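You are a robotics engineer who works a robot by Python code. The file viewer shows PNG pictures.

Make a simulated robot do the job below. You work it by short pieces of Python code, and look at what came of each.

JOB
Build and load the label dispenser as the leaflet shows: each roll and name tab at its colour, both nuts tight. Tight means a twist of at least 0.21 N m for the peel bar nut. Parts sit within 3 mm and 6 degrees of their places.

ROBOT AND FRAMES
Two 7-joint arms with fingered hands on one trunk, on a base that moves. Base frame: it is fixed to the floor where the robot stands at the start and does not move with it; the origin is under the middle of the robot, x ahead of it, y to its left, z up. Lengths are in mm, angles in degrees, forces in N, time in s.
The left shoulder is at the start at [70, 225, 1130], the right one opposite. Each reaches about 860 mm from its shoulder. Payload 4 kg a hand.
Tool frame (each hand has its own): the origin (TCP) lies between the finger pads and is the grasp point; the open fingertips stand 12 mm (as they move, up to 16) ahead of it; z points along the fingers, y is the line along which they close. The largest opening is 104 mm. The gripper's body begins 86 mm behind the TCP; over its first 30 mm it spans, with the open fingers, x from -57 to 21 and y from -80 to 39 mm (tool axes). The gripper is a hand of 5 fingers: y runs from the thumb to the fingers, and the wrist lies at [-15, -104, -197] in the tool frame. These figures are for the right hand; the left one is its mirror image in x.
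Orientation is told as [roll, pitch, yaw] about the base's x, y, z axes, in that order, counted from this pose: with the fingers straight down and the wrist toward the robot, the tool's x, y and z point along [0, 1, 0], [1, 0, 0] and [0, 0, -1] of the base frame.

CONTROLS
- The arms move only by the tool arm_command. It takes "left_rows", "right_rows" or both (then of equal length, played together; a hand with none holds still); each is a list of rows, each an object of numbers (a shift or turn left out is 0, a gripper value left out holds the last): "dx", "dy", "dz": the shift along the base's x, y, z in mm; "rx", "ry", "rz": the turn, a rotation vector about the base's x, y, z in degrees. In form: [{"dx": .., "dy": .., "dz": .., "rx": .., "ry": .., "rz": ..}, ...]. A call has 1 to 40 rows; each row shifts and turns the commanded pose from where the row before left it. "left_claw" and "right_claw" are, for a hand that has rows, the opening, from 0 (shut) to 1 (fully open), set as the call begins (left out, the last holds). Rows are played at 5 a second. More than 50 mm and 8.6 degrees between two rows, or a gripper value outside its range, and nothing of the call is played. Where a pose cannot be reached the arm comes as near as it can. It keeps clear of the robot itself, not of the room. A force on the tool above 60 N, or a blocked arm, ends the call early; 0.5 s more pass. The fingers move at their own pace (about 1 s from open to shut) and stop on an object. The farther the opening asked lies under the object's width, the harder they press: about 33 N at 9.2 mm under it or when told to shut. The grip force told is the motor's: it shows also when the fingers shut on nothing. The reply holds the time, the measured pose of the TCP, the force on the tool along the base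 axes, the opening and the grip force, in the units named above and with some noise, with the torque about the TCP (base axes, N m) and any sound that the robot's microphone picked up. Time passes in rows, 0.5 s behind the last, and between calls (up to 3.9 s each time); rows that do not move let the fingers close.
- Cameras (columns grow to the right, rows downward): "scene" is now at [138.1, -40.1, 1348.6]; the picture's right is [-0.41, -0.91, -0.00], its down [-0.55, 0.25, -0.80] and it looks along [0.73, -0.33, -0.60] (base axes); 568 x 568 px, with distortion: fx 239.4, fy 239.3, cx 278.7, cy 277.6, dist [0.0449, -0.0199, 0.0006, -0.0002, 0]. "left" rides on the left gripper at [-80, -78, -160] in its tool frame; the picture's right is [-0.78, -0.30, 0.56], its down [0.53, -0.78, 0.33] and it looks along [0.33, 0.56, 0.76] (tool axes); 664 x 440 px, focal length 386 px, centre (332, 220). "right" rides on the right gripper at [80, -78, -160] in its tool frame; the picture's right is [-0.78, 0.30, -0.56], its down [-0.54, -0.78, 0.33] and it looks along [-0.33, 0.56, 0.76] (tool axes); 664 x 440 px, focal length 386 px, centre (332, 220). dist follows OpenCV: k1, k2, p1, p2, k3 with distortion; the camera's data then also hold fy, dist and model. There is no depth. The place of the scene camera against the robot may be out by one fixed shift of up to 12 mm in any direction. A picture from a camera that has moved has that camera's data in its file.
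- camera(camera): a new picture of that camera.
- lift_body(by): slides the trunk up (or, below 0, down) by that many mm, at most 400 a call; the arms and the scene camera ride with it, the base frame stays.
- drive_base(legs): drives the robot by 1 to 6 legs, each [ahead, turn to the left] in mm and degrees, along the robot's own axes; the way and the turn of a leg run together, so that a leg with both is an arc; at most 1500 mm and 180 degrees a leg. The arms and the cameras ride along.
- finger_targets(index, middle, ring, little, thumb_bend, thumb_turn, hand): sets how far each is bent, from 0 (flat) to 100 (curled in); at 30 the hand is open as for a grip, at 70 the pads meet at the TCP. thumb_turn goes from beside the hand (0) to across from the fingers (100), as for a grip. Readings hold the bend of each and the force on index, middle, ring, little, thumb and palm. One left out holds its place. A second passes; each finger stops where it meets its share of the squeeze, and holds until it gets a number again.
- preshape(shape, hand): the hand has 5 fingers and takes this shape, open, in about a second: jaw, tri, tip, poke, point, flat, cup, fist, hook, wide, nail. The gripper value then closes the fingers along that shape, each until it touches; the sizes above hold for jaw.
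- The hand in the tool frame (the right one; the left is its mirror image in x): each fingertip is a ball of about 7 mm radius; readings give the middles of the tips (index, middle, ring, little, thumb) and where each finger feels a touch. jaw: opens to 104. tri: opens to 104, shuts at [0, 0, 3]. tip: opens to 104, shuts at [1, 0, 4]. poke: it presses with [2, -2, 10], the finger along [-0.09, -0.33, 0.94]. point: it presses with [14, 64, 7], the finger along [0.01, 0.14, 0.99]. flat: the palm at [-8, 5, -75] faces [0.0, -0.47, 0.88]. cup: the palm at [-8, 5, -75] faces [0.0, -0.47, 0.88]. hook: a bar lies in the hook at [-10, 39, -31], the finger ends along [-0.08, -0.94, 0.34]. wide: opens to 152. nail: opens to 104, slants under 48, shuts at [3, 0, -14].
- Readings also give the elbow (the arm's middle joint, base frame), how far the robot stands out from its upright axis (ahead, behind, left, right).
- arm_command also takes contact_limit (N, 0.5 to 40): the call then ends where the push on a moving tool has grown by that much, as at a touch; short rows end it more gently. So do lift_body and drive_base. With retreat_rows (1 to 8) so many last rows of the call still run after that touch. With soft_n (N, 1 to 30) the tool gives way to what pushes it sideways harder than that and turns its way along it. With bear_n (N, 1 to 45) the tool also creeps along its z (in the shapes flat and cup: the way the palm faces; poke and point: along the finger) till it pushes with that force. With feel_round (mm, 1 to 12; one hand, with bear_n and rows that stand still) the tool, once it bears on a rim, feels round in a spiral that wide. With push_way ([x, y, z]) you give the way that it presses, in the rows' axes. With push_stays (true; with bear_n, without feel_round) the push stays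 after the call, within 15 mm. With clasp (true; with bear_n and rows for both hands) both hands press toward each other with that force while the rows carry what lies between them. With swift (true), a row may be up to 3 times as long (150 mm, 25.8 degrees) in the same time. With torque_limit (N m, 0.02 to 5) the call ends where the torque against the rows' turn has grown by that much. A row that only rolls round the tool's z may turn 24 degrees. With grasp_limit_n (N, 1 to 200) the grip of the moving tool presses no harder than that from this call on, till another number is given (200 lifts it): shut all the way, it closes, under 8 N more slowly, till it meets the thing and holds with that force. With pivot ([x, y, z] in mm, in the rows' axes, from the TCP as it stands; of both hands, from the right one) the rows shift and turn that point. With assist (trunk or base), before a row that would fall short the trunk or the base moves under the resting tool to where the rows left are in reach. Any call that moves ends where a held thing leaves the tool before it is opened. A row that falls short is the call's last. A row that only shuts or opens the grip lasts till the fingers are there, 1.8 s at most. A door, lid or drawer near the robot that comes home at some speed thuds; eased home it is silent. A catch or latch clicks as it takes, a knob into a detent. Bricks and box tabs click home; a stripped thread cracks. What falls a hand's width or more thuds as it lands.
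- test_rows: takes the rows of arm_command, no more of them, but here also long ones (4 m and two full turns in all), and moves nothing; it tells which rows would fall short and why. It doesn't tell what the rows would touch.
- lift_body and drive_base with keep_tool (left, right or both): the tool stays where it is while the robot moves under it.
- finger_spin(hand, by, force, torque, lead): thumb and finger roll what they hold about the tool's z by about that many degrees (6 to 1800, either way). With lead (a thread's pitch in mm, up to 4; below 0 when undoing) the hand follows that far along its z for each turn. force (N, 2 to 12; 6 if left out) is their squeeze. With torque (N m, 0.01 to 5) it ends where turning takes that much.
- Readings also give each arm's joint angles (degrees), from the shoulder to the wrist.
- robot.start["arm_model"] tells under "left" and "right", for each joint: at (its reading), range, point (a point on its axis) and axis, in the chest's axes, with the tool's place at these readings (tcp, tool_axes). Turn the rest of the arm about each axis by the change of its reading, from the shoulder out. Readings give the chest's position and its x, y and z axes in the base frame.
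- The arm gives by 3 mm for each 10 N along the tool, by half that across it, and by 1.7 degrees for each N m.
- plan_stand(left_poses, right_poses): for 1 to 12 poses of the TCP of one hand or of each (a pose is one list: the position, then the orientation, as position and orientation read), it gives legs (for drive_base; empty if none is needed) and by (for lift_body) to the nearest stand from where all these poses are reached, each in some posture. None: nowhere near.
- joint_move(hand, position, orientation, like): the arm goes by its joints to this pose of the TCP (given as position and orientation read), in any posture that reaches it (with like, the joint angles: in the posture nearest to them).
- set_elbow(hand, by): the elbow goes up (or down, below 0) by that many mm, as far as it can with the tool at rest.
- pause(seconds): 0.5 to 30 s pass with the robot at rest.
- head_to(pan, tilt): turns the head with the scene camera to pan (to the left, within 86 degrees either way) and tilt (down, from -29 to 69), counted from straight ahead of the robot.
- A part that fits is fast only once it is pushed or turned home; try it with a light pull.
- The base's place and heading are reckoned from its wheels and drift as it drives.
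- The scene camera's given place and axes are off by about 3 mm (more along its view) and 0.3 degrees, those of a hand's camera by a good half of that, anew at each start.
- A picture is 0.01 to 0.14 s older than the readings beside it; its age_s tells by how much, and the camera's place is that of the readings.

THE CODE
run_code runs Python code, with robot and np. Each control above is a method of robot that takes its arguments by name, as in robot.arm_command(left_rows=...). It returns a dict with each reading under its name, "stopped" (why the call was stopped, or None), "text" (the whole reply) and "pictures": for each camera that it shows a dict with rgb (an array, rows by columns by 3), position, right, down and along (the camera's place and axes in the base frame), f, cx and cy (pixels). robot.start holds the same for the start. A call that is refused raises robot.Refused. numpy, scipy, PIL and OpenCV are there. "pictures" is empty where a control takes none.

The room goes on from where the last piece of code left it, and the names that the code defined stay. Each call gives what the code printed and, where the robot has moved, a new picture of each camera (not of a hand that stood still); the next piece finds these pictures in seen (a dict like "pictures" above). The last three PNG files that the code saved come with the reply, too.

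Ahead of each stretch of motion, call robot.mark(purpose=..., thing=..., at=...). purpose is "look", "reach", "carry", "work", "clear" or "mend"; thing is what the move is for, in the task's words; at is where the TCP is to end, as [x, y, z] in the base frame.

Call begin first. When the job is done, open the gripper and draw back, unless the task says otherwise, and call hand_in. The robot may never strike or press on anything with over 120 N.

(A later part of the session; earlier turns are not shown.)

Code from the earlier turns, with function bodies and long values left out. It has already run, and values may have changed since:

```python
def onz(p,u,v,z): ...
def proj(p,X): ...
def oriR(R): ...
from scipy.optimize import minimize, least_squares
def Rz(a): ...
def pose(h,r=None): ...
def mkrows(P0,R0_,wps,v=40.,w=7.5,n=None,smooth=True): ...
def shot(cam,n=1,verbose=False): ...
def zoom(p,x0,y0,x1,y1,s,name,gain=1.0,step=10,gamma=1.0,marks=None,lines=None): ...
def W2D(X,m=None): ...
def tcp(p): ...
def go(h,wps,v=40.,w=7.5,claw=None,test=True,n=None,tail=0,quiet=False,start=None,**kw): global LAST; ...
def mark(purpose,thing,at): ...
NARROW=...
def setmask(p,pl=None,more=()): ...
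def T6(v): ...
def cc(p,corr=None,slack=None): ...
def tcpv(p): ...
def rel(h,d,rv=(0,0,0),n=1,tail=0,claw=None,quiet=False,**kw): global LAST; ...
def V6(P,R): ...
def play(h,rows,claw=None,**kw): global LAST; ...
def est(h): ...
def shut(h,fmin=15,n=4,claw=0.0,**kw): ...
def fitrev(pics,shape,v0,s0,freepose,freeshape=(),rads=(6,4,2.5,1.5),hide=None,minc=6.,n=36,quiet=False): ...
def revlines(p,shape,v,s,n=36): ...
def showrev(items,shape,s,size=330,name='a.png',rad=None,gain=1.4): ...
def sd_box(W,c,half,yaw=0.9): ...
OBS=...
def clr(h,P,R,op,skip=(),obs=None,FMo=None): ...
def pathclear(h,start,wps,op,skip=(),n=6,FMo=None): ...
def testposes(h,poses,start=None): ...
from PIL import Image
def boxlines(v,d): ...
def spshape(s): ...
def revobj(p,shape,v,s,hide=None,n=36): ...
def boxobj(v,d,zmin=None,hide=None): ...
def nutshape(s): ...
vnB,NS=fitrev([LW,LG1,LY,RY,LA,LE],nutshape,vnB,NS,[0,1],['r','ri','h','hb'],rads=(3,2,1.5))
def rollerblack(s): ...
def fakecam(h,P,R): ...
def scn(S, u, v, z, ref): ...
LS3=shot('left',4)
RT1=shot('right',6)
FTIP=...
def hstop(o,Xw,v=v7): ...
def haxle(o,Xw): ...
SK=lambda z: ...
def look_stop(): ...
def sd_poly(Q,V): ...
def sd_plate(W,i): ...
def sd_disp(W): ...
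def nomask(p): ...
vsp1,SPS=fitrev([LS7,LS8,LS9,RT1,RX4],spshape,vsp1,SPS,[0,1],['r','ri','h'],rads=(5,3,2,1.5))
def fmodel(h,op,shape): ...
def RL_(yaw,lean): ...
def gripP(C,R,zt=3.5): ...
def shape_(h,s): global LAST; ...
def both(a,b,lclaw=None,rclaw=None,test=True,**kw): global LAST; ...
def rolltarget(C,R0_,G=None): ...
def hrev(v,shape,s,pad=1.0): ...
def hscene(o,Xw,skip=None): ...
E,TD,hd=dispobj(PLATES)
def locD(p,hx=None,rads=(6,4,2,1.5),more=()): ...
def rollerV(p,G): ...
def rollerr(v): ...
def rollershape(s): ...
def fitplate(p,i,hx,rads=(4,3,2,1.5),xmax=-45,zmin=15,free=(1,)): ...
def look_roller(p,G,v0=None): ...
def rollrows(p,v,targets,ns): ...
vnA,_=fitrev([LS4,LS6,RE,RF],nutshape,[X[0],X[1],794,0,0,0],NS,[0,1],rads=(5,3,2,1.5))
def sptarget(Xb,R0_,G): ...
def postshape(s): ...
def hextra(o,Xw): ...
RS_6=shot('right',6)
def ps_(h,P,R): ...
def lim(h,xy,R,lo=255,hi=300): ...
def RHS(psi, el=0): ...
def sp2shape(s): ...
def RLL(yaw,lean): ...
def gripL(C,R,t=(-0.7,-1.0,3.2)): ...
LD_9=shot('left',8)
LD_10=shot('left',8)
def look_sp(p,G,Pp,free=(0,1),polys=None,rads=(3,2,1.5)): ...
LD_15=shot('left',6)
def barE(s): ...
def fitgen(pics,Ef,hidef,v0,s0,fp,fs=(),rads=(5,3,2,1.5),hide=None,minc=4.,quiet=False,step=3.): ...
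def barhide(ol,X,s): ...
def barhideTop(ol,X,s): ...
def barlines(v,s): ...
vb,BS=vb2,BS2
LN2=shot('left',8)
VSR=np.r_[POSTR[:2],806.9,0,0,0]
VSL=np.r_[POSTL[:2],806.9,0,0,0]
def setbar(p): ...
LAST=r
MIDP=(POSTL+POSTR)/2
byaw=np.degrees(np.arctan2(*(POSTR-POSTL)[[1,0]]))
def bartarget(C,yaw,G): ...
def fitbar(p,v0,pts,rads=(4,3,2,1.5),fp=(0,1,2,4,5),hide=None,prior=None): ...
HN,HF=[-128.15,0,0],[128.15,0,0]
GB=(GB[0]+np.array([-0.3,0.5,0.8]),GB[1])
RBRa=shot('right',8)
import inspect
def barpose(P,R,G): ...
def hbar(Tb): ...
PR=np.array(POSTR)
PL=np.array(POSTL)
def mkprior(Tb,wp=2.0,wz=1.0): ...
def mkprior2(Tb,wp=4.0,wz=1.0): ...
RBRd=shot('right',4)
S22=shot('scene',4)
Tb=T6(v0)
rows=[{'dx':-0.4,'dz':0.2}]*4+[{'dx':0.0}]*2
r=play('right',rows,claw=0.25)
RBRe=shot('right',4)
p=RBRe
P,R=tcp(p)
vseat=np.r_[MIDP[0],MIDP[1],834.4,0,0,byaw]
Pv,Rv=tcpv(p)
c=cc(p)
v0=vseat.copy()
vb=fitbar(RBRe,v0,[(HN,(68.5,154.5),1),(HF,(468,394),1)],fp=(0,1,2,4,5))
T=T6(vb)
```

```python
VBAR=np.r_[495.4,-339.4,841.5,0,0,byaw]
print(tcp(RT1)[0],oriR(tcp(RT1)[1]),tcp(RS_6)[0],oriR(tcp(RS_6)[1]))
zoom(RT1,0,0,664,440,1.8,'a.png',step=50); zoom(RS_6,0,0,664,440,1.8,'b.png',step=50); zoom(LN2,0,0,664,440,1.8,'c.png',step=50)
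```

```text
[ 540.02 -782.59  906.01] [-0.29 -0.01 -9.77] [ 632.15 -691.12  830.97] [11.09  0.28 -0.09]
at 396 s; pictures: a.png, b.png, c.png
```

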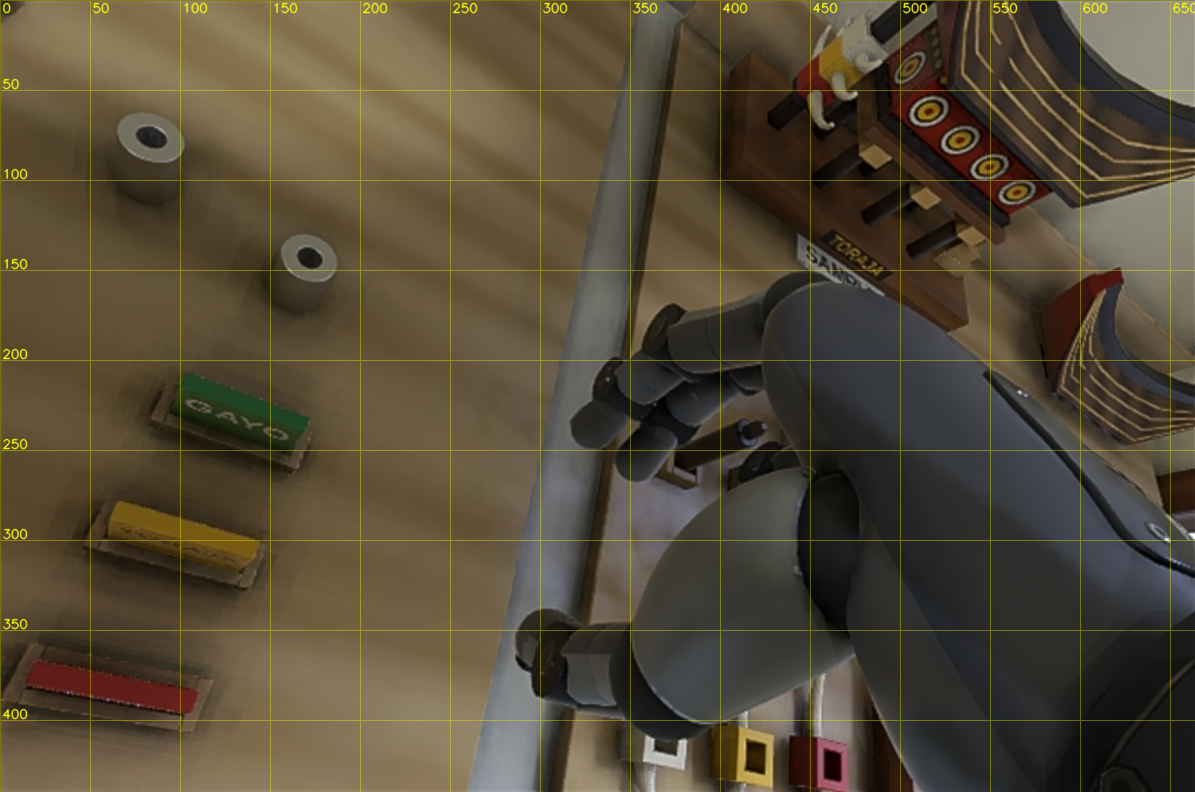

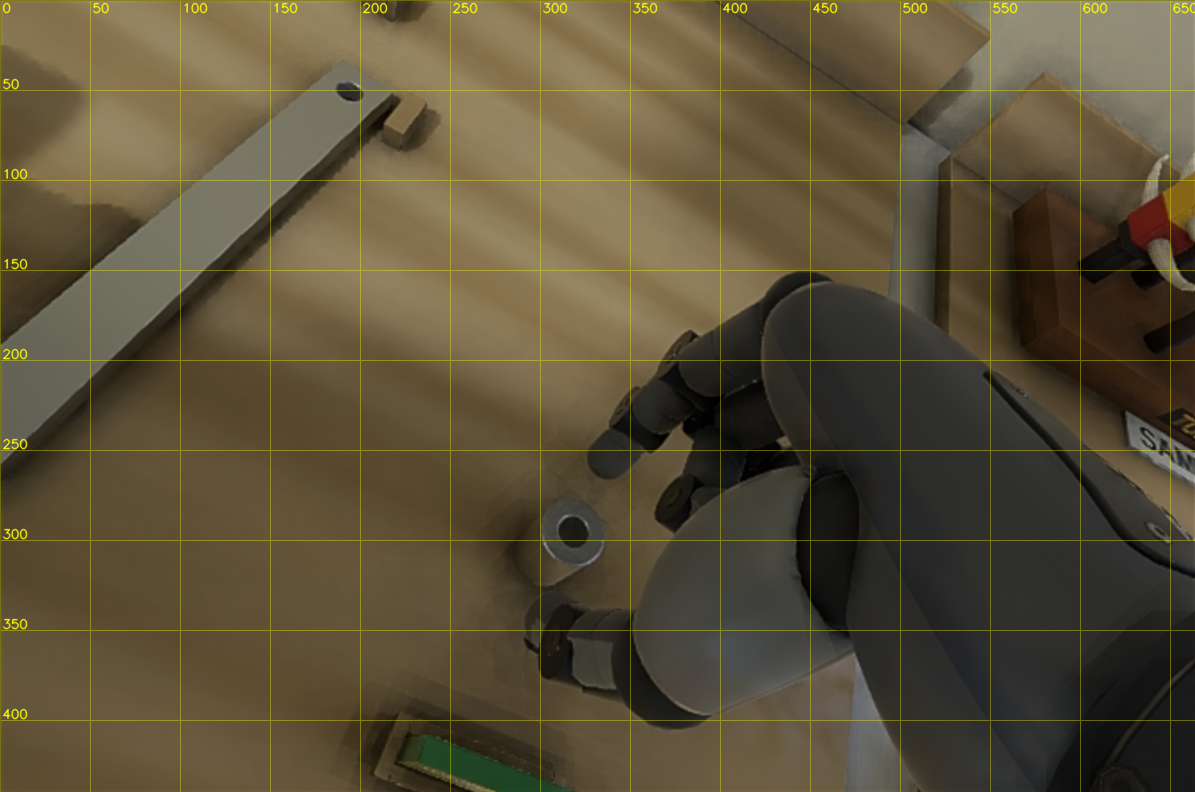

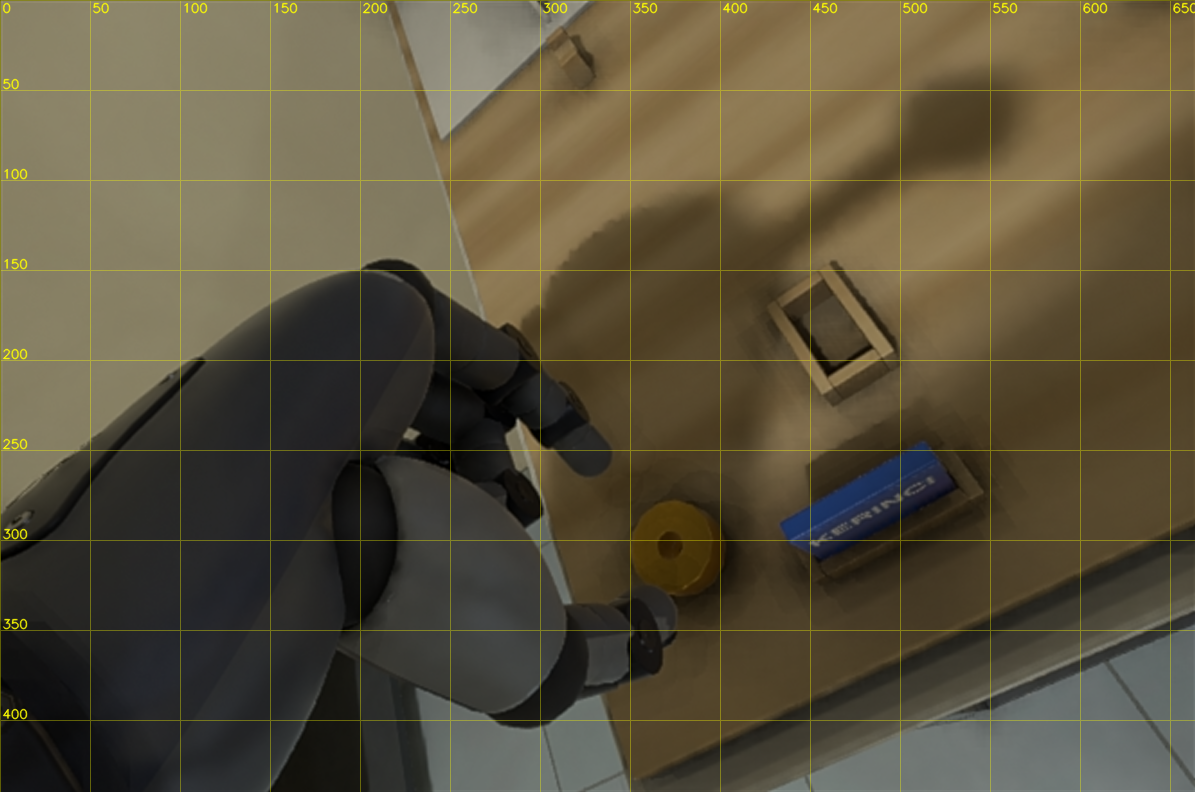

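```python
print(NS,vnA,vnB); print(list(OBS.keys()) if isinstance(OBS,dict) else len(OBS))
zoom(RT1,0,190,200,420,5,'a.png',step=10,gamma=0.7)
zoom(LN2,340,230,560,340,6,'b.png',step=10,gamma=0.7)
```

```text
{'r': 13.817420907779134, 'ri': 3.7716012841578594, 'h': 14.169126724703519, 'hb': 5.1358863776259} [477.2   56.01 794.     0.     0.     0.  ] [ 560.39 -150.35  794.      0.      0.      0.  ]
['table', 'base', 'postL', 'postR', 'stop', 'btab', 'nutA', 'nutB', 'roller', 'tabs', 'lip', 'wall', 'holders', 'rib', 'pl0', 'pl1', 'pl2', 'pl3', 'pl4', 'green', 'yellow', 'red', 'blue', 'axle', 'spR', 'shold', 'spL']
at 396 s; pictures: a.png, b.png
```

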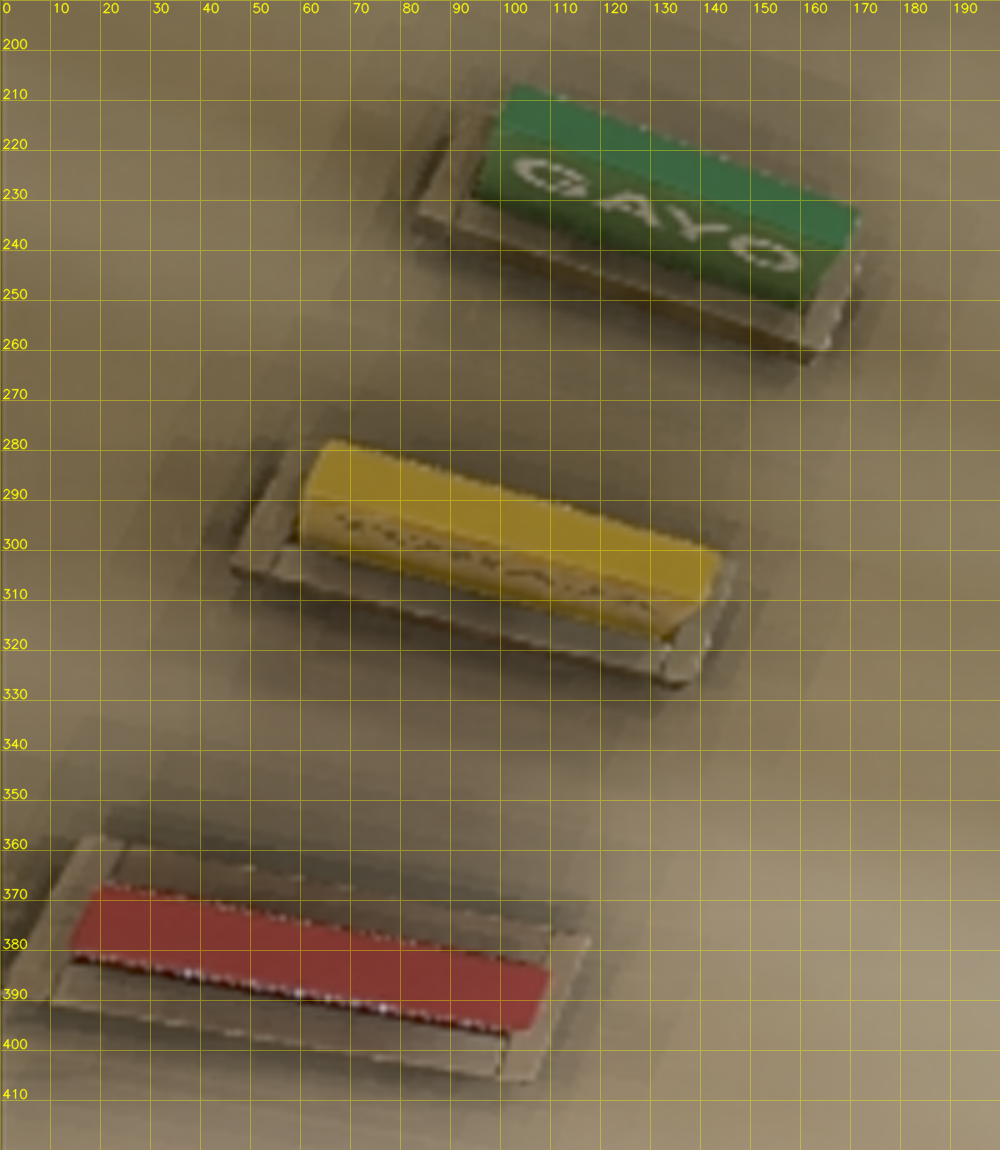

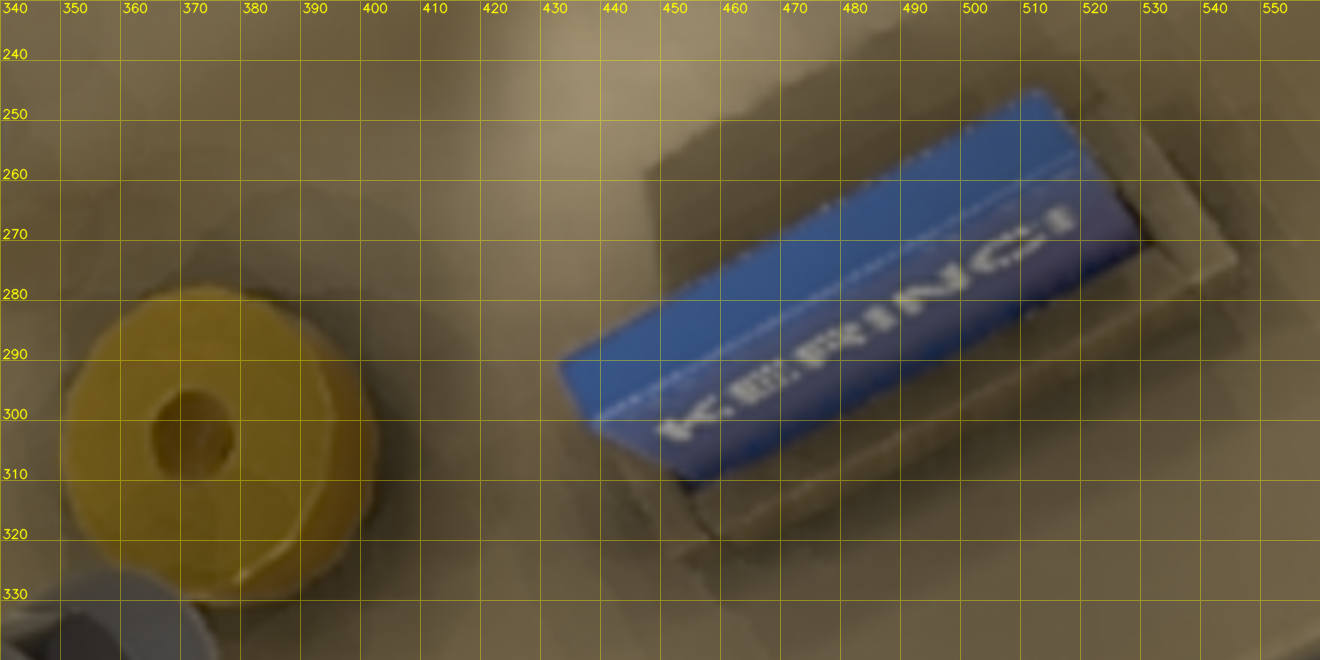

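```python
TDIM=np.array([6.,40.,34.])
def tabfit(p,uvs,z=None,d=TDIM):
    # corners: back-left, back-right, front-right, front-left (seen from the robot)
    c=cc(p); L=np.array([[d[0]/2,d[1]/2,0],[d[0]/2,-d[1]/2,0],[-d[0]/2,-d[1]/2,0],[-d[0]/2,d[1]/2,0]])
    x0=np.r_[onz(c,*np.mean(uvs,0),828),0]
    def f(x): return np.r_[(proj(c,L@Rz(x[3]).T+x[:3])-np.array(uvs)).ravel(),[] if z is None else [(x[2]-z)*10]]
    r=least_squares(f,x0); print(r.x,np.abs(r.fun).max().round(2)); return r.x
TC={'green':[(102.5,206.5),(172,232),(167,241),(98,215.5)],'yellow':[(65.5,277.7),(145,300.3),(140.5,311),(60.5,288.5)],'red':[(19,367),(110.5,383.7),(106,396.3),(13.5,380.3)]}
TT={}
for k in TC: TT[k]=tabfit(RT1,TC[k])
TT['blue']=tabfit(LN2,[(432.7,290),(512.5,244),(520,255),(438,300.7)])
for k in TC: tabfit(RT1,TC[k],828)
tabfit(LN2,[(432.7,290),(512.5,244),(520,255),(438,300.7)],828)
```

```text
[ 568.56 -692.48  824.14    0.75] 0.78
[ 524.02 -693.43  826.52    0.87] 0.35
[ 479.97 -694.07  823.79    1.31] 0.76
[458.71  -3.64 825.11   1.06] 0.46
[ 567.11 -692.47  828.      0.68] 1.34
[ 523.74 -693.42  828.      0.81] 0.58
[ 479.92 -694.04  827.99    1.09] 1.43
[457.79  -3.92 827.99   1.09] 1.14
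at 396 s; pictures: none, as the robot has not moved
```

```python
OBS['bar']=lambda W:sd_box(W,(495.4,-339.4,838.5),(11.1,141,3.7))
for k in ('green','yellow','red','blue'):
    OBS['t'+k]=(lambda c:(lambda W:sd_box(W,(c[0],c[1],810),(3,20,16))))(TT[k].copy())
OBS.pop('tabs_',None)
LN3=shot('left',4); print(FTIP if len(str(FTIP))<300 else 'FTIP', NARROW if len(str(NARROW))<100 else 'NARROW')
setmask(LN3,NARROW,FTIP)
P,R=tcp(LN3); print(P,oriR(R),pose('left')[0])
v3,_=fitrev([LN3],nutshape,vnA,NS,(0,1,2),rads=(4,2.5,1.5))
v4,_=fitrev([LN3],nutshape,vnA,NS,(0,1),rads=(4,2.5,1.5))
showrev([(LN3,v3),(LN3,v4)],nutshape,NS,size=500)
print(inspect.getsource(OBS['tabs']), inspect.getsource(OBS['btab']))
print(LAST['left_fingertips'],LAST['left_grip_width'])
```

```text
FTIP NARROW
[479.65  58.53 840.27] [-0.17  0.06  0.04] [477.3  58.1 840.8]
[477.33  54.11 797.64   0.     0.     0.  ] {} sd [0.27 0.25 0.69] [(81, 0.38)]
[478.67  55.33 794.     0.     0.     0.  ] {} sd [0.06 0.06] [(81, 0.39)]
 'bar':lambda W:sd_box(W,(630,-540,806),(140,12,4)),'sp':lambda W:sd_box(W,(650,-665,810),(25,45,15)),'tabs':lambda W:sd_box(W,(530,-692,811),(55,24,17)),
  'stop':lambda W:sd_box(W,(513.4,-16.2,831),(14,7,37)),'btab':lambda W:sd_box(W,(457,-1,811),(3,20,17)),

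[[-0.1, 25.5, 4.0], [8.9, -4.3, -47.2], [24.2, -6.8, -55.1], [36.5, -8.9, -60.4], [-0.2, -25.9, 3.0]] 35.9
at 396 s; pictures: a.png
```

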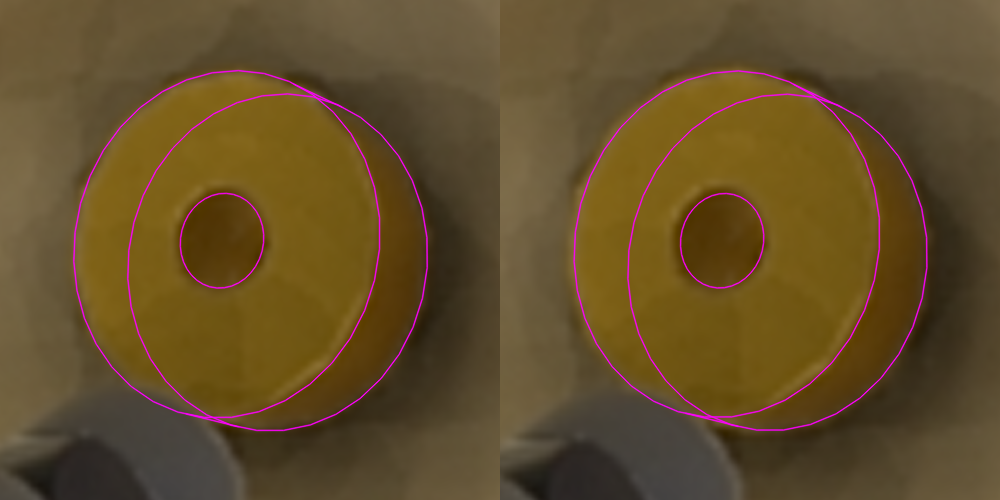

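```python
del OBS['tabs']; del OBS['btab']
Pr,Rr=tcpv(RBRe); Pl,Rl=tcp(LN3)
Rt=RL_(1.0,0)
wr=[(Pr+[-3,0,12],Rr),(Pr+[-14,-25,34],Rr),(np.array([479,-540,893.]),Rt),(np.array([480,-660,870.]),Rt),(np.array([481,-693,848.]),Rt)]
FMr=fmodel('right',25,'tri')
print(pathclear('right',wr[0],wr[1:],25,FMo=FMr), clr('right',*wr[0],25,FMo=FMr))
Rn=RLL(0,0); Pn=gripL((478.4,55.4,811.5),Rn); print(Pn)
wl=[(Pn+[0,0,12],Rn),(Pn,Rn)]
print(pathclear('left',(Pl,Rl),wl,36,FMo=fmodel('left',36,'tip')))
a=mkrows(Pl,Rl,wl,v=[5,3]); b=mkrows(Pr,Rr,wr,v=[8,22,42,40,16])
print(len(a),len(b))
mark('reach','nut A (left hand); red name tab (right hand)',Pn)
a=[{'dx':0.0}]*(len(b)-len(a))+a if len(b)>len(a) else a
r=both(a,b)
LN4=shot('left',4); RT2=shot('right',4); S24=shot('scene',4)
```

```text
(6.9, 'pl2', 0, 0, np.float64(0.17)) (4.1, 'pl2', 6)
[479.4  56.1 814.7]
(1.4, 'nutA', 24, 1, np.float64(1.0))
7 16
t=399.3 stopped=None base=[111.3, -342.1, 9.4] chest=[111.4, -344.5, 1276.4]
 left: P=[477.5, 56.3, 815.8] o=[-0.2, 0.1, 0.0] F=[0.0, 0.1, -0.5] M=[0.0, 0.05, 0.04] w=35.9 gf=0.1 ff=[0.1, 0.1, 0.1, 0.0, 0.0, 0.0] q=[4.4, 69.3, -42.7, 111.3, 24.8, -36.2, 48.4]
 right: P=[481.5, -692.1, 847.1] o=[0.1, 0.0, 0.9] F=[0.1, 0.2, -0.2] M=[0.04, 0.0, 0.01] w=25.6 gf=0.2 ff=[0.0, 0.0, 0.1, 0.0, 0.0, 0.1] q=[-41.3, 100.1, -24.5, 127.0, -18.2, -41.1, 120.9]
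at 399 s; pictures: scene, right, left
```

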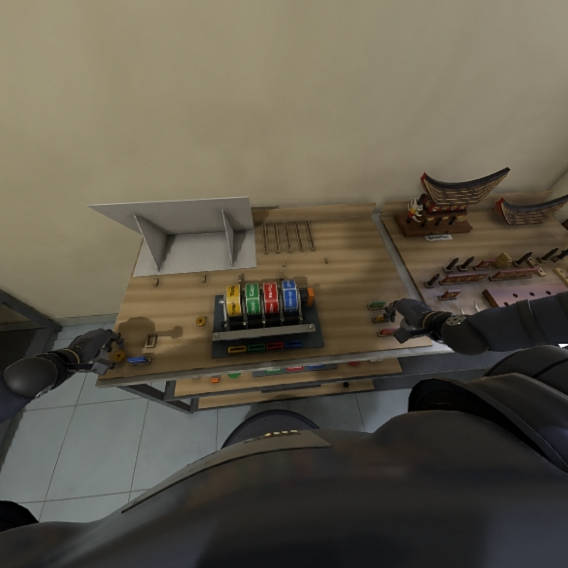

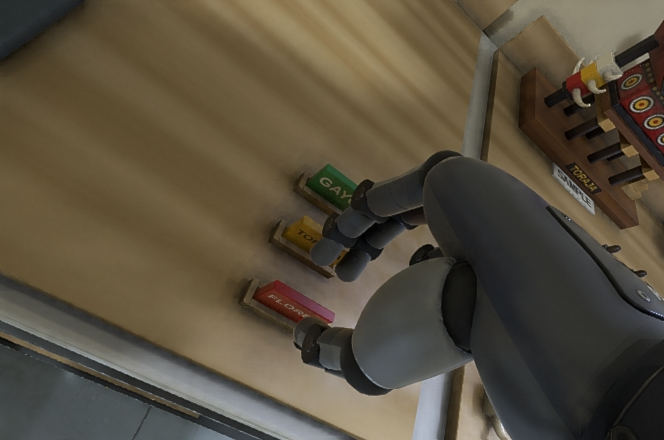

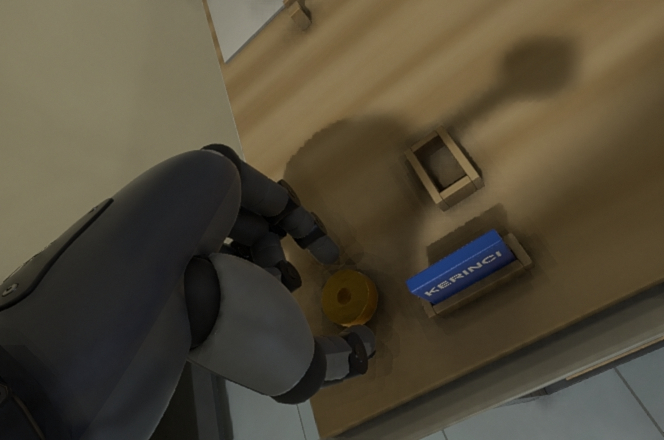

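```python
setmask(LN4,NARROW,FTIP)
P,R=tcp(LN4); print(P,oriR(R),pose('left')[0])
v4,_=fitrev([LN4],nutshape,vnA,NS,(0,1),rads=(4,2.5,1.5))
v5,_=fitrev([LN4],nutshape,vnA,NS,(0,1,2),rads=(4,2.5,1.5))
v6,s6=fitrev([LN3,LN4],nutshape,vnA,NS,(0,1,2),('r',),rads=(4,2.5,1.5))
tips=np.array(LAST['left_fingertips']); print(tips[[0,4]]@R.T+P)
c=cc(LN4)
zoom(c,290,220,400,380,7,'a.png',step=10,gamma=0.7,lines=revlines(LN4,nutshape,v4,NS),marks=tips[[0,4]]@R.T+P)
zoom(S24,130,270,410,380,4.5,'b.png',step=0,gamma=0.8)
```

```text
[478.52  55.8  815.4 ] [-0.1   0.19  0.09] [477.5  56.3 815.8]
[478.18  55.63 794.     0.     0.     0.  ] {} sd [0.08 0.07] [(56, 0.44)]
[474.81  52.5  801.69   0.     0.     0.  ] {} sd [0.35 0.35 0.79] [(61, 0.25)]
[477.46  54.45 796.81   0.     0.     0.  ] {'r': 13.83} sd [0.35 0.37 0.84 0.09] [(81, 0.34), (61, 0.52)]
[[504.01  55.74 811.32]
 [452.61  55.56 812.49]]
at 399 s; pictures: a.png, b.png
```

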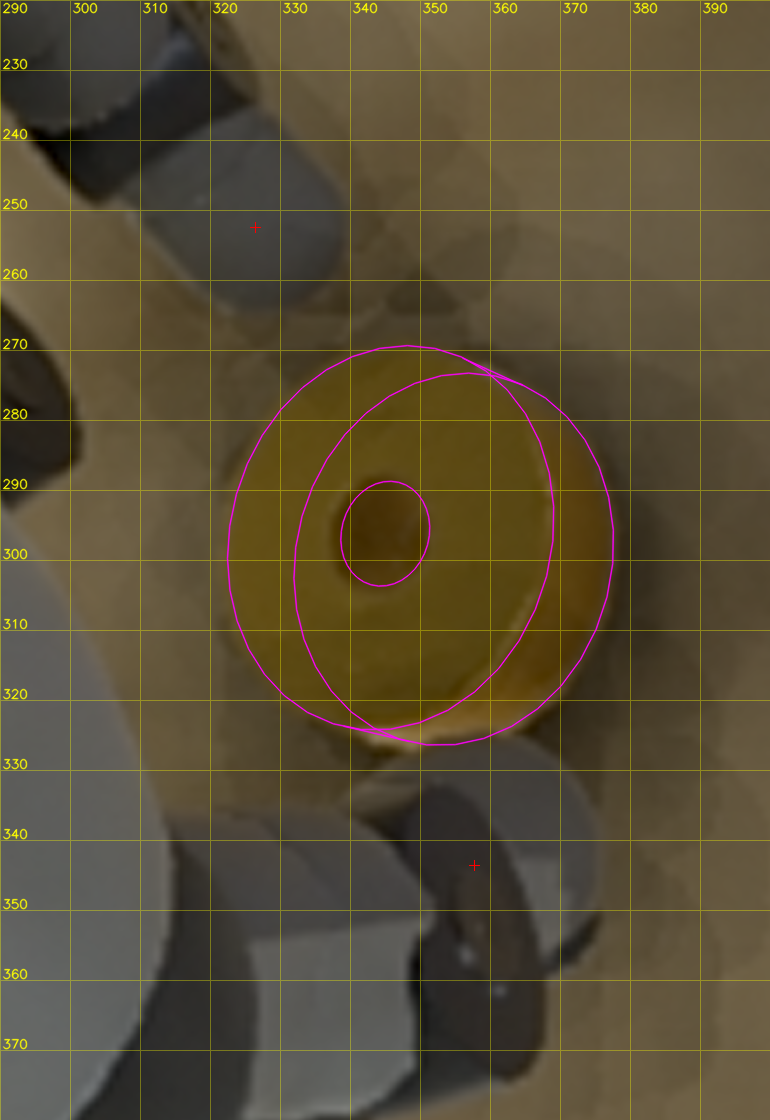

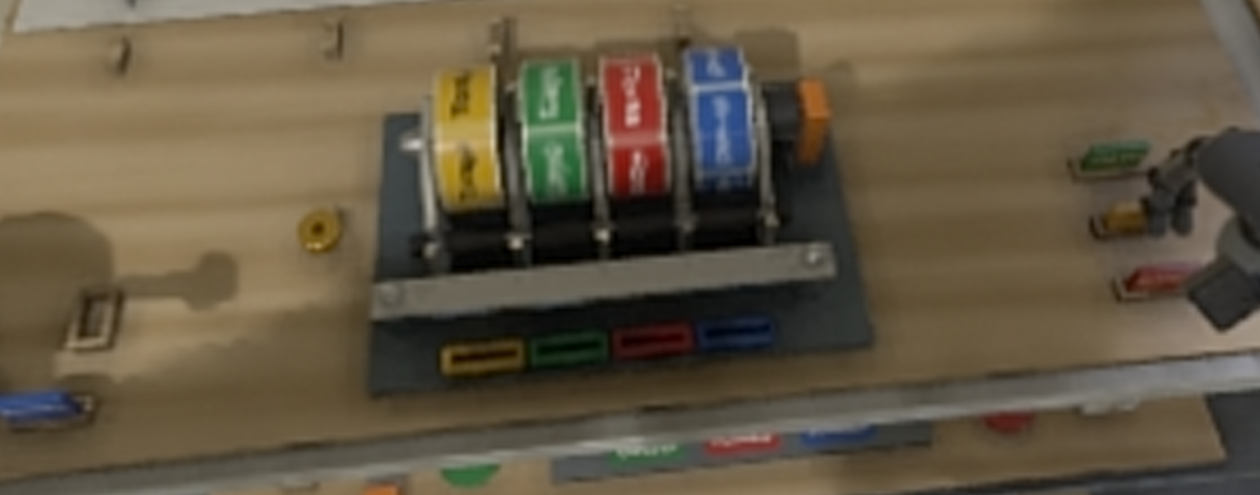

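```python
for k,p in list(globals().items()):
    if isinstance(p,dict) and p.get('cam')=='left' and 'rgb' in p and len(k)>1:
        c=cc(p); X=np.array([478,55.5,808.]); d=(X-c['position'])@c['along']
        if d>50:
            uv=proj(c,X)
            if 10<uv[0]<654 and 10<uv[1]<430: print(k,uv.round(0),round(d),c['position'].round(0))
print()
for k,p in list(globals().items()):
    if isinstance(p,dict) and p.get('cam') in('left','right') and 'rgb' in p and len(k)>1:
        c=cc(p); X=np.array([560.4,-150.3,808.]); d=(X-c['position'])@c['along']
        if 50<d<270:
            uv=proj(c,X)
            if 25<uv[0]<640 and 25<uv[1]<420: print(k,uv.round(0),round(d),c['position'].round(0),'slack' in p)
```

```text
LW [595. 427.] 278 [ 373.   -1. 1156.]
LS1 [365. 406.] 273 [ 439. -110. 1060.]
LS2 [366. 405.] 272 [ 438. -107. 1059.]
LS3 [323. 412.] 241 [ 437. -111. 1016.]
LS4 [324. 411.] 241 [ 438. -111. 1015.]
LS5 [323. 414.] 241 [ 440. -113. 1016.]
LS6 [321. 412.] 235 [ 439. -109. 1009.]
LN1 [377. 307.] 224 [ 433.  -44. 1011.]
LN2 [369. 303.] 214 [402. -23. 998.]
LN3 [374. 304.] 213 [403. -21. 999.]
LN4 [345. 296.] 196 [402. -24. 974.]

LS1 [579. 144.] 235 [ 439. -110. 1060.] False
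LS2 [579. 141.] 235 [ 438. -107. 1059.] True
LS3 [560. 109.] 204 [ 437. -111. 1016.] True
LS4 [561. 107.] 203 [ 438. -111. 1015.] True
LS5 [563. 113.] 203 [ 440. -113. 1016.] False
LS6 [566. 100.] 197 [ 439. -109. 1009.] True
LD_8 [540. 404.] 129 [ 565. -172.  965.] True
LD_9 [376.  91.] 169 [426. -61. 885.] True
LD_10 [319. 107.] 165 [421. -66. 860.] True
LD_11 [320. 107.] 165 [421. -66. 860.] True
LD_13 [225. 243.] 258 [ 413. -164. 1032.] True
LD_14 [225. 242.] 257 [ 414. -164. 1031.] True
LD_15 [223. 213.] 231 [ 414. -171.  998.] True
RBRa [43. 58.] 219 [ 418. -257. 1036.] True
RBRb [38. 48.] 216 [ 417. -259. 1032.] True
RBRc [36. 37.] 208 [ 417. -258. 1023.] True
RBRd [39. 35.] 208 [ 416. -261. 1019.] True
RBRe [42. 34.] 209 [ 414. -261. 1020.] True
at 399 s; pictures: none, as the robot has not moved
```

```python
pics=[LD_10,LD_9,RBRa,RBRe,LS3,LD_15]
ims=[]
for p in pics:
    c=cc(p); uv=proj(c,[560.4,-150.3,803]); w=42
    ims.append(zoom(c,int(uv[0])-w,int(uv[1])-w,int(uv[0])+w,int(uv[1])+w,6,None,step=10,gamma=0.7,lines=revlines(p,nutshape,vnB,NS)))
Image.fromarray(np.vstack([np.hstack(ims[:3]),np.hstack(ims[3:])])).save('a.png')
```

```text
at 399 s; pictures: a.png
```

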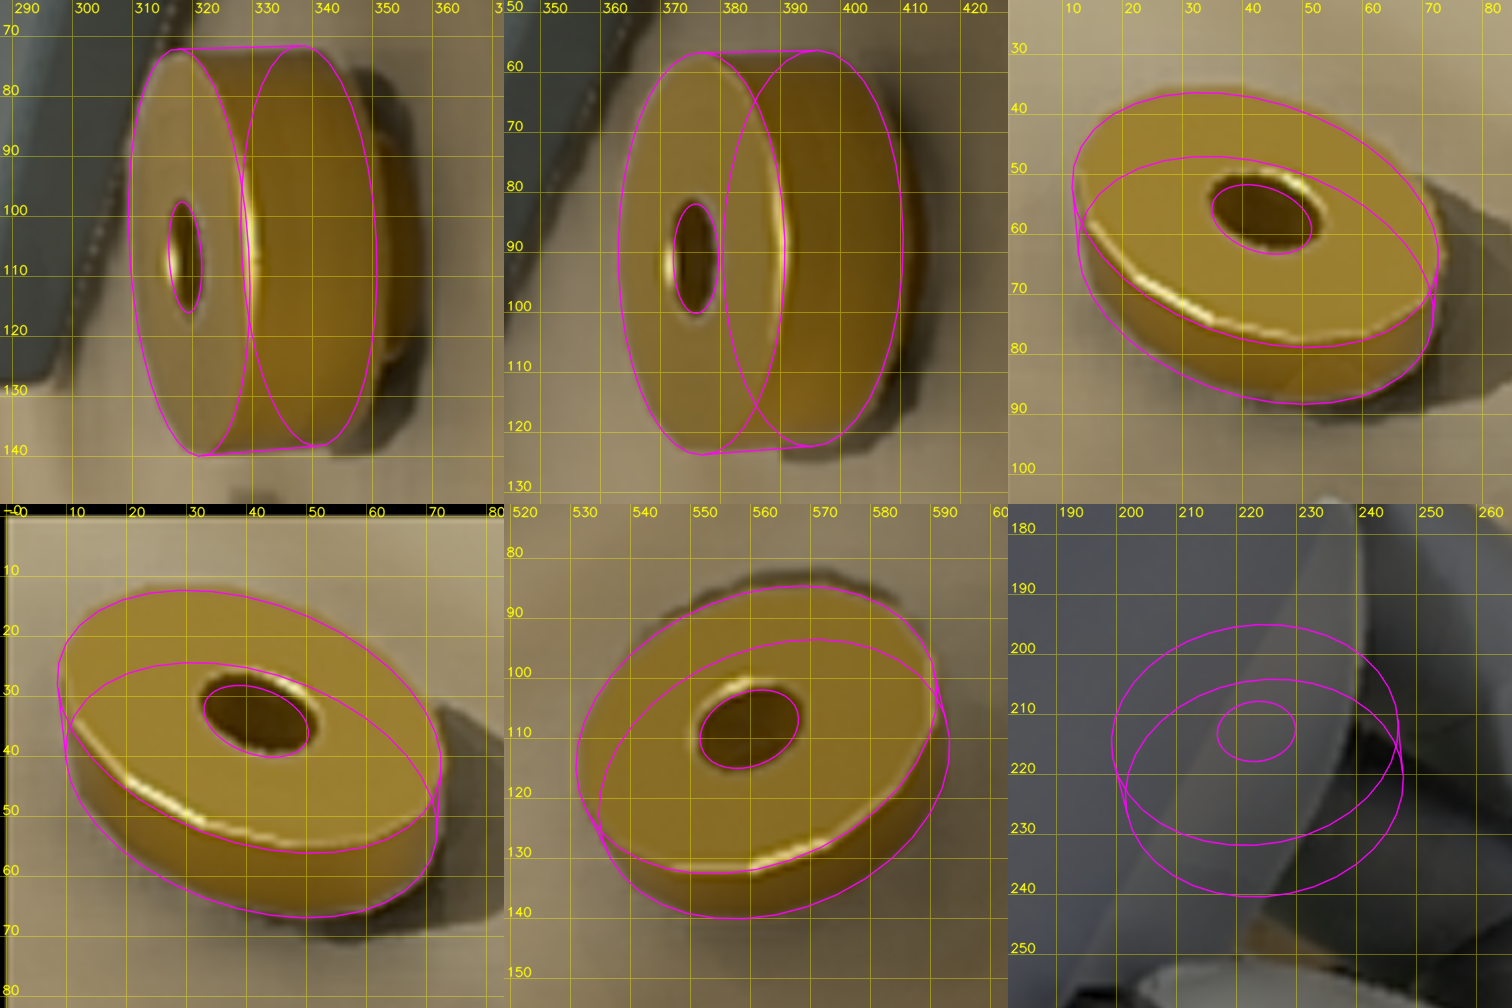

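```python
r=rel('left',(0.2,0,-7.8),n=3,contact_limit=3)
r=shut('left',fmin=7,n=4,grasp_limit_n=11)
LN5=shot('left',4); setmask(LN5,NARROW,FTIP); P,R=tcp(LN5); print(P,oriR(R))
tips=np.array(r['left_fingertips'])
zoom(cc(LN5),290,220,400,380,7,'a.png',step=10,gamma=0.7,marks=tips[[0,4]]@R.T+P)
```

```text
t=400.3 stopped=None base=[111.3, -342.1, 9.4] chest=[111.8, -344.3, 1276.4]
 left: P=[478.8, 56.7, 807.6] o=[-0.2, 0.1, 0.0] F=[-0.2, -0.1, 0.3] M=[0.0, -0.03, -0.01] w=35.9 gf=0.0 ff=[0.0, 0.0, 0.1, 0.1, 0.0, 0.0] q=[4.3, 68.3, -42.9, 110.1, 24.1, -35.8, 48.1]
t=402.3 stopped=None base=[111.3, -342.1, 9.4] chest=[111.8, -344.2, 1276.4]
 left: P=[478.9, 56.6, 807.5] o=[-0.2, 0.1, 0.0] F=[-1.0, 0.4, -0.1] M=[0.02, -0.02, -0.03] w=21.9 gf=11.4 ff=[9.9, 0.0, 0.0, 0.1, 10.0, 0.0] q=[4.3, 68.3, -42.9, 110.1, 24.1, -35.8, 48.1]
  tips [[0.1, 16.8, 4.2], [7.8, -2.9, -58.0], [24.9, -6.0, -64.5], [36.0, -5.9, -70.2], [0.2, -18.9, 3.4]]
   left_mean force : [0.03, -0.17, -0.23]
   left_touch : [[-0.9, 11.4, 4.0], None, None, None, [0.7, -14.0, 2.6]]
   right_mean force : [0.08, 0.0, 0.01]
[480.12  54.1  806.59] [-0.15  0.14  0.11]
at 402 s; pictures: scene, left, a.png
```

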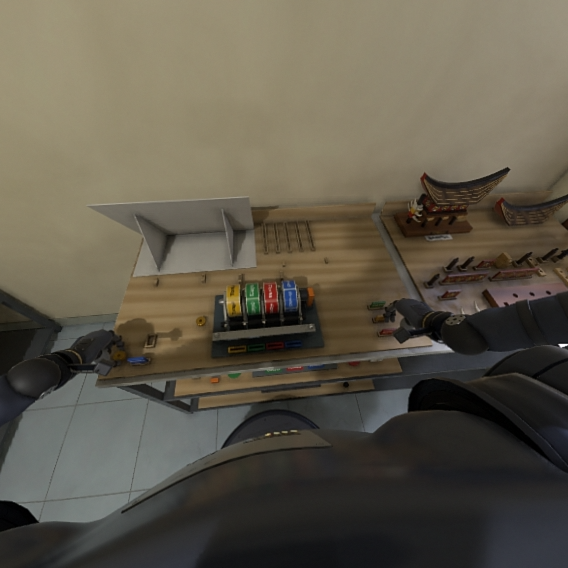

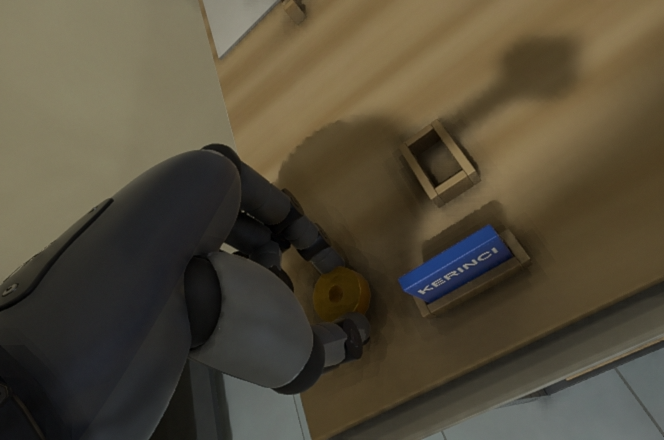

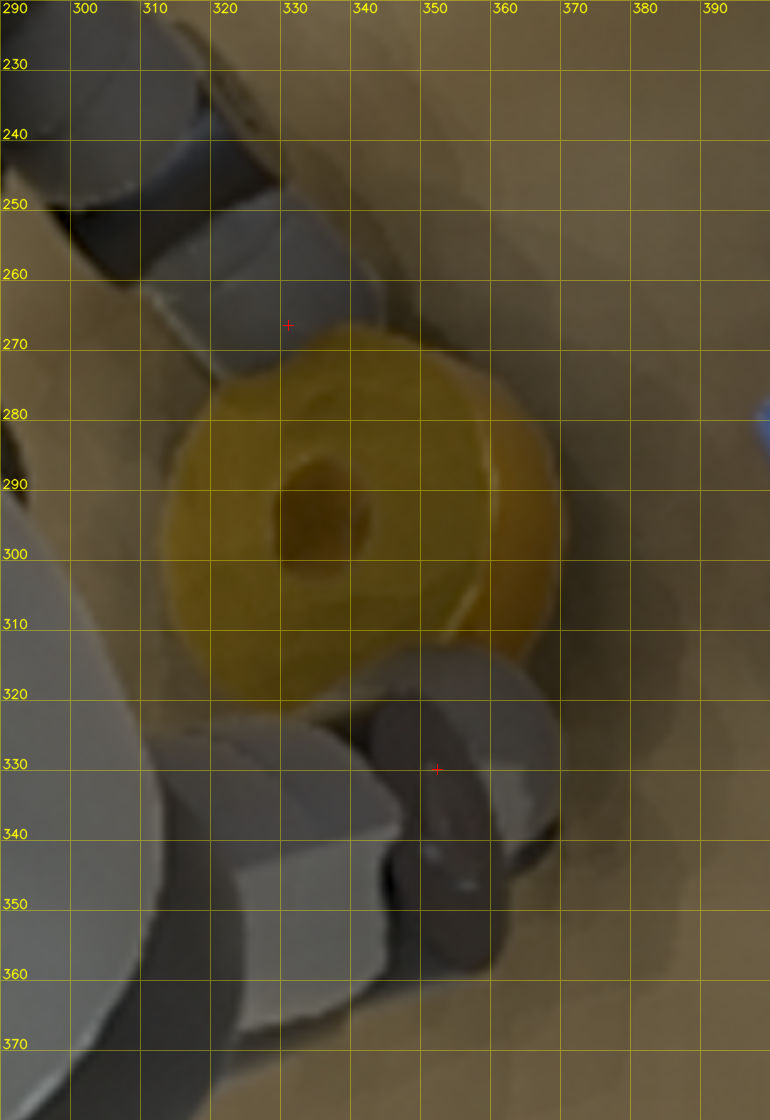

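```python
FN=[[(300,235),(330,246),(346,262),(338,268),(322,277),(308,262)],[(300,322),(335,321),(345,311),(362,311),(371,325),(371,345),(360,362),(300,375)]]
setmask(LN5,NARROW,FN)
def nutinhand(p,tips,z0=-1.0,quiet=False):
    """nut top-centre in tool, with y fixed by the finger tips"""
    P,R=tcpv(p) if 'slack' in p else tcp(p); ym=(tips[0][1]+tips[4][1])/2
    out=[]
    for z in (z0-2,z0+2):
        top=P+R@np.array([0,ym,z]); v0=np.r_[top-[0,0,NS['h']],0,0,0]
        v,_=fitrev([p],nutshape,v0,dict(NS,r=14.0),(0,1),rads=(4,2.5,1.5),quiet=True)
        out.append(R.T@(v[:3]+[0,0,NS['h']]-P))
    a,b=out; t=(ym-a[1])/(b[1]-a[1]); return a+(b-a)*t
GN=nutinhand(LN5,tips); print(GN)
FMl=fmodel('left',34,'tip')
for yaw in (0,-20,-35,-50,-65):
    R=RLL(yaw,0); print(yaw,clr('left',gripL((PR[0],PR[1],852),R),R,34,skip=('postR','spR','bar'),FMo=FMl),clr('left',gripL((PR[0],PR[1],852),R),R,34,obs={'b':OBS['bar']},FMo=FMl), testposes('left',[(np.array([478,56,860.]),RLL(0,0)),(np.array([470,-200,890.]),RLL(yaw/2,0)),(np.r_[PR[:2],885],R),(np.r_[PR[:2],853],R)])[:150])
for yaw in (0,15,30,50):
    R=RLL(yaw,0); print(yaw,clr('left',gripL((PL[0],PL[1],852),R),R,34,skip=('postL','spL','bar','nutB'),FMo=FMl), testposes('left',[(np.array([478,56,860.]),RLL(0,0)),(np.r_[PL[:2],885],R),(np.r_[PL[:2],853],R)])[:150])
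```

```text
[-0.15 -1.05 -1.25]
0 (3.4, 'roller', 0) (8.6, 'b', 24) every row is in reach
-20 (11.9, 'roller', 0) (7.2, 'b', 24) every row is in reach
-35 (16.7, 'blue', 21) (5.0, 'b', 24) every row is in reach
-50 (14.7, 'blue', 21) (2.7, 'b', 24) every row is in reach
-65 (18.1, 'blue', 20) (2.0, 'b', 24) every row is in reach
0 (2.5, 'roller', 1) every row is in reach
15 (9.3, 'roller', 0) every row is in reach
30 (15.4, 'roller', 0) every row is in reach
50 (22.8, 'roller', 0) every row is in reach
at 402 s; pictures: scene
```

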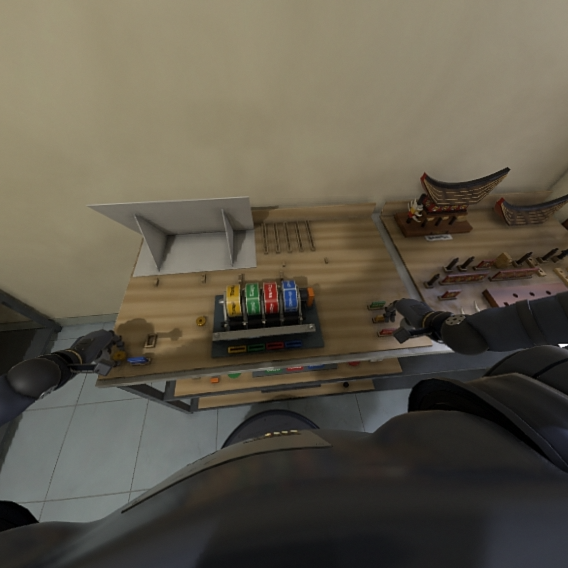

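```python
Pl,Rl=est('left')
RNR=RLL(-35,0)
def nuttarget(post,zbot,R,G): return np.r_[post[:2],zbot+NS['h']]-R@G
Ph=nuttarget(PR,868,RNR,GN); print(Ph)
wl=[(Pl+[0,0,14],Rl),(Pl+[-2,-8,48],Rl),(np.array([472,-90,892.]),RLL(-8,0)),(np.array([476,-380,895.]),RLL(-30,0)),(Ph+[-4,12,7],RNR),(Ph,RNR)]
print(pathclear('left',(Pl,Rl),wl,22,skip=('nutA','table'),FMo=fmodel('left',22,'tip')))
mark('carry','brass nut A to the right post',Ph)
r=go('left',wl,v=[8,20,38,42,30,8])
LN6=shot('left',4); S25=shot('scene',4)
```

```text
[ 498.45 -468.58  880.92]
(14.2, 'postR', 0, 5, np.float64(0.67))
t=406.9 stopped=None base=[111.3, -342.1, 9.4] chest=[113.1, -344.4, 1278.2]
 left: P=[496.4, -467.8, 880.8] o=[0.0, 0.1, -35.2] F=[-0.4, -0.4, 0.5] M=[0.01, -0.03, -0.01] w=20.6 gf=11.0 ff=[9.8, 0.0, 0.1, 0.0, 9.8, 0.0] q=[28.9, -2.0, -72.1, 100.1, 7.5, -78.6, 34.3]
  true [ 497.73 -467.38  881.55] [  0.15   0.12 -35.13] err [-0.72  1.2   0.63]
   left_touch [[-1.0, 12.8, 4.3], None, None, None, [-0.7, -12.2, 3.5]]
at 407 s; pictures: scene, left
```

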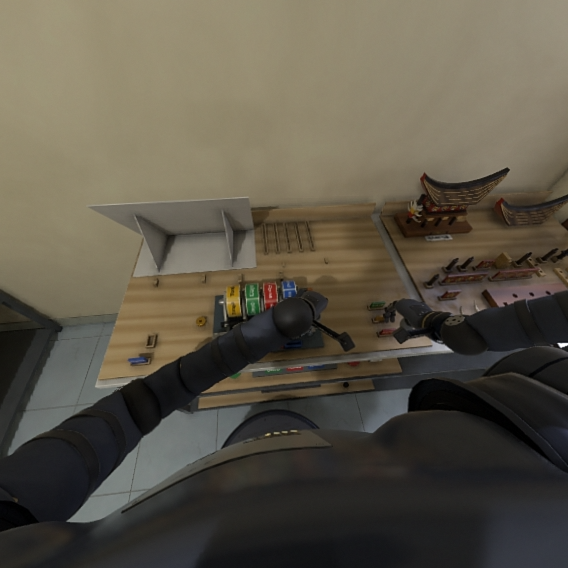

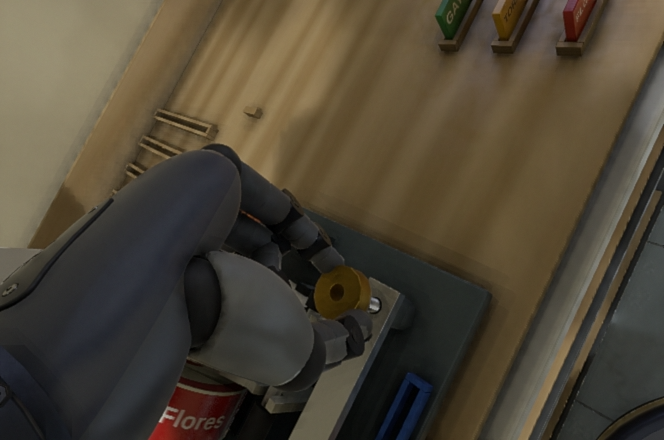

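```python
tipsN=np.array(r['left_fingertips']); print(tipsN[[0,4]])
NUTPOLY=[(310,290),(318,272),(340,262),(362,270),(372,290),(370,312),(345,325),(315,320)]
p=LN6; setmask(p,NARROW,FN+[NUTPOLY])
TB=T6(VBAR)
locD(p,hbar(TB)); Pv,Rv=tcpv(p); print(Pv,oriR(Rv))
c=cc(p)
L=list(E@TD[1].T+TD[0])+barlines(VBAR,BS)+revlines(p,postshape,VSR,{})
zoom(c,290,200,510,440,5,'a.png',step=10,gamma=0.65,lines=L)
zoom(c,305,255,425,345,10,'b.png',step=10,gamma=0.6)
```

```text
[[  0.1  16.8   4.2]
 [ -2.  -18.3   2.5]]
left n 141 med 0.29 slack [ 0.34 -0.43 -1.35  0.06  0.04  0.07]
[ 496.79 -468.05  882.53] [  0.15   0.12 -35.23]
at 407 s; pictures: a.png, b.png
```

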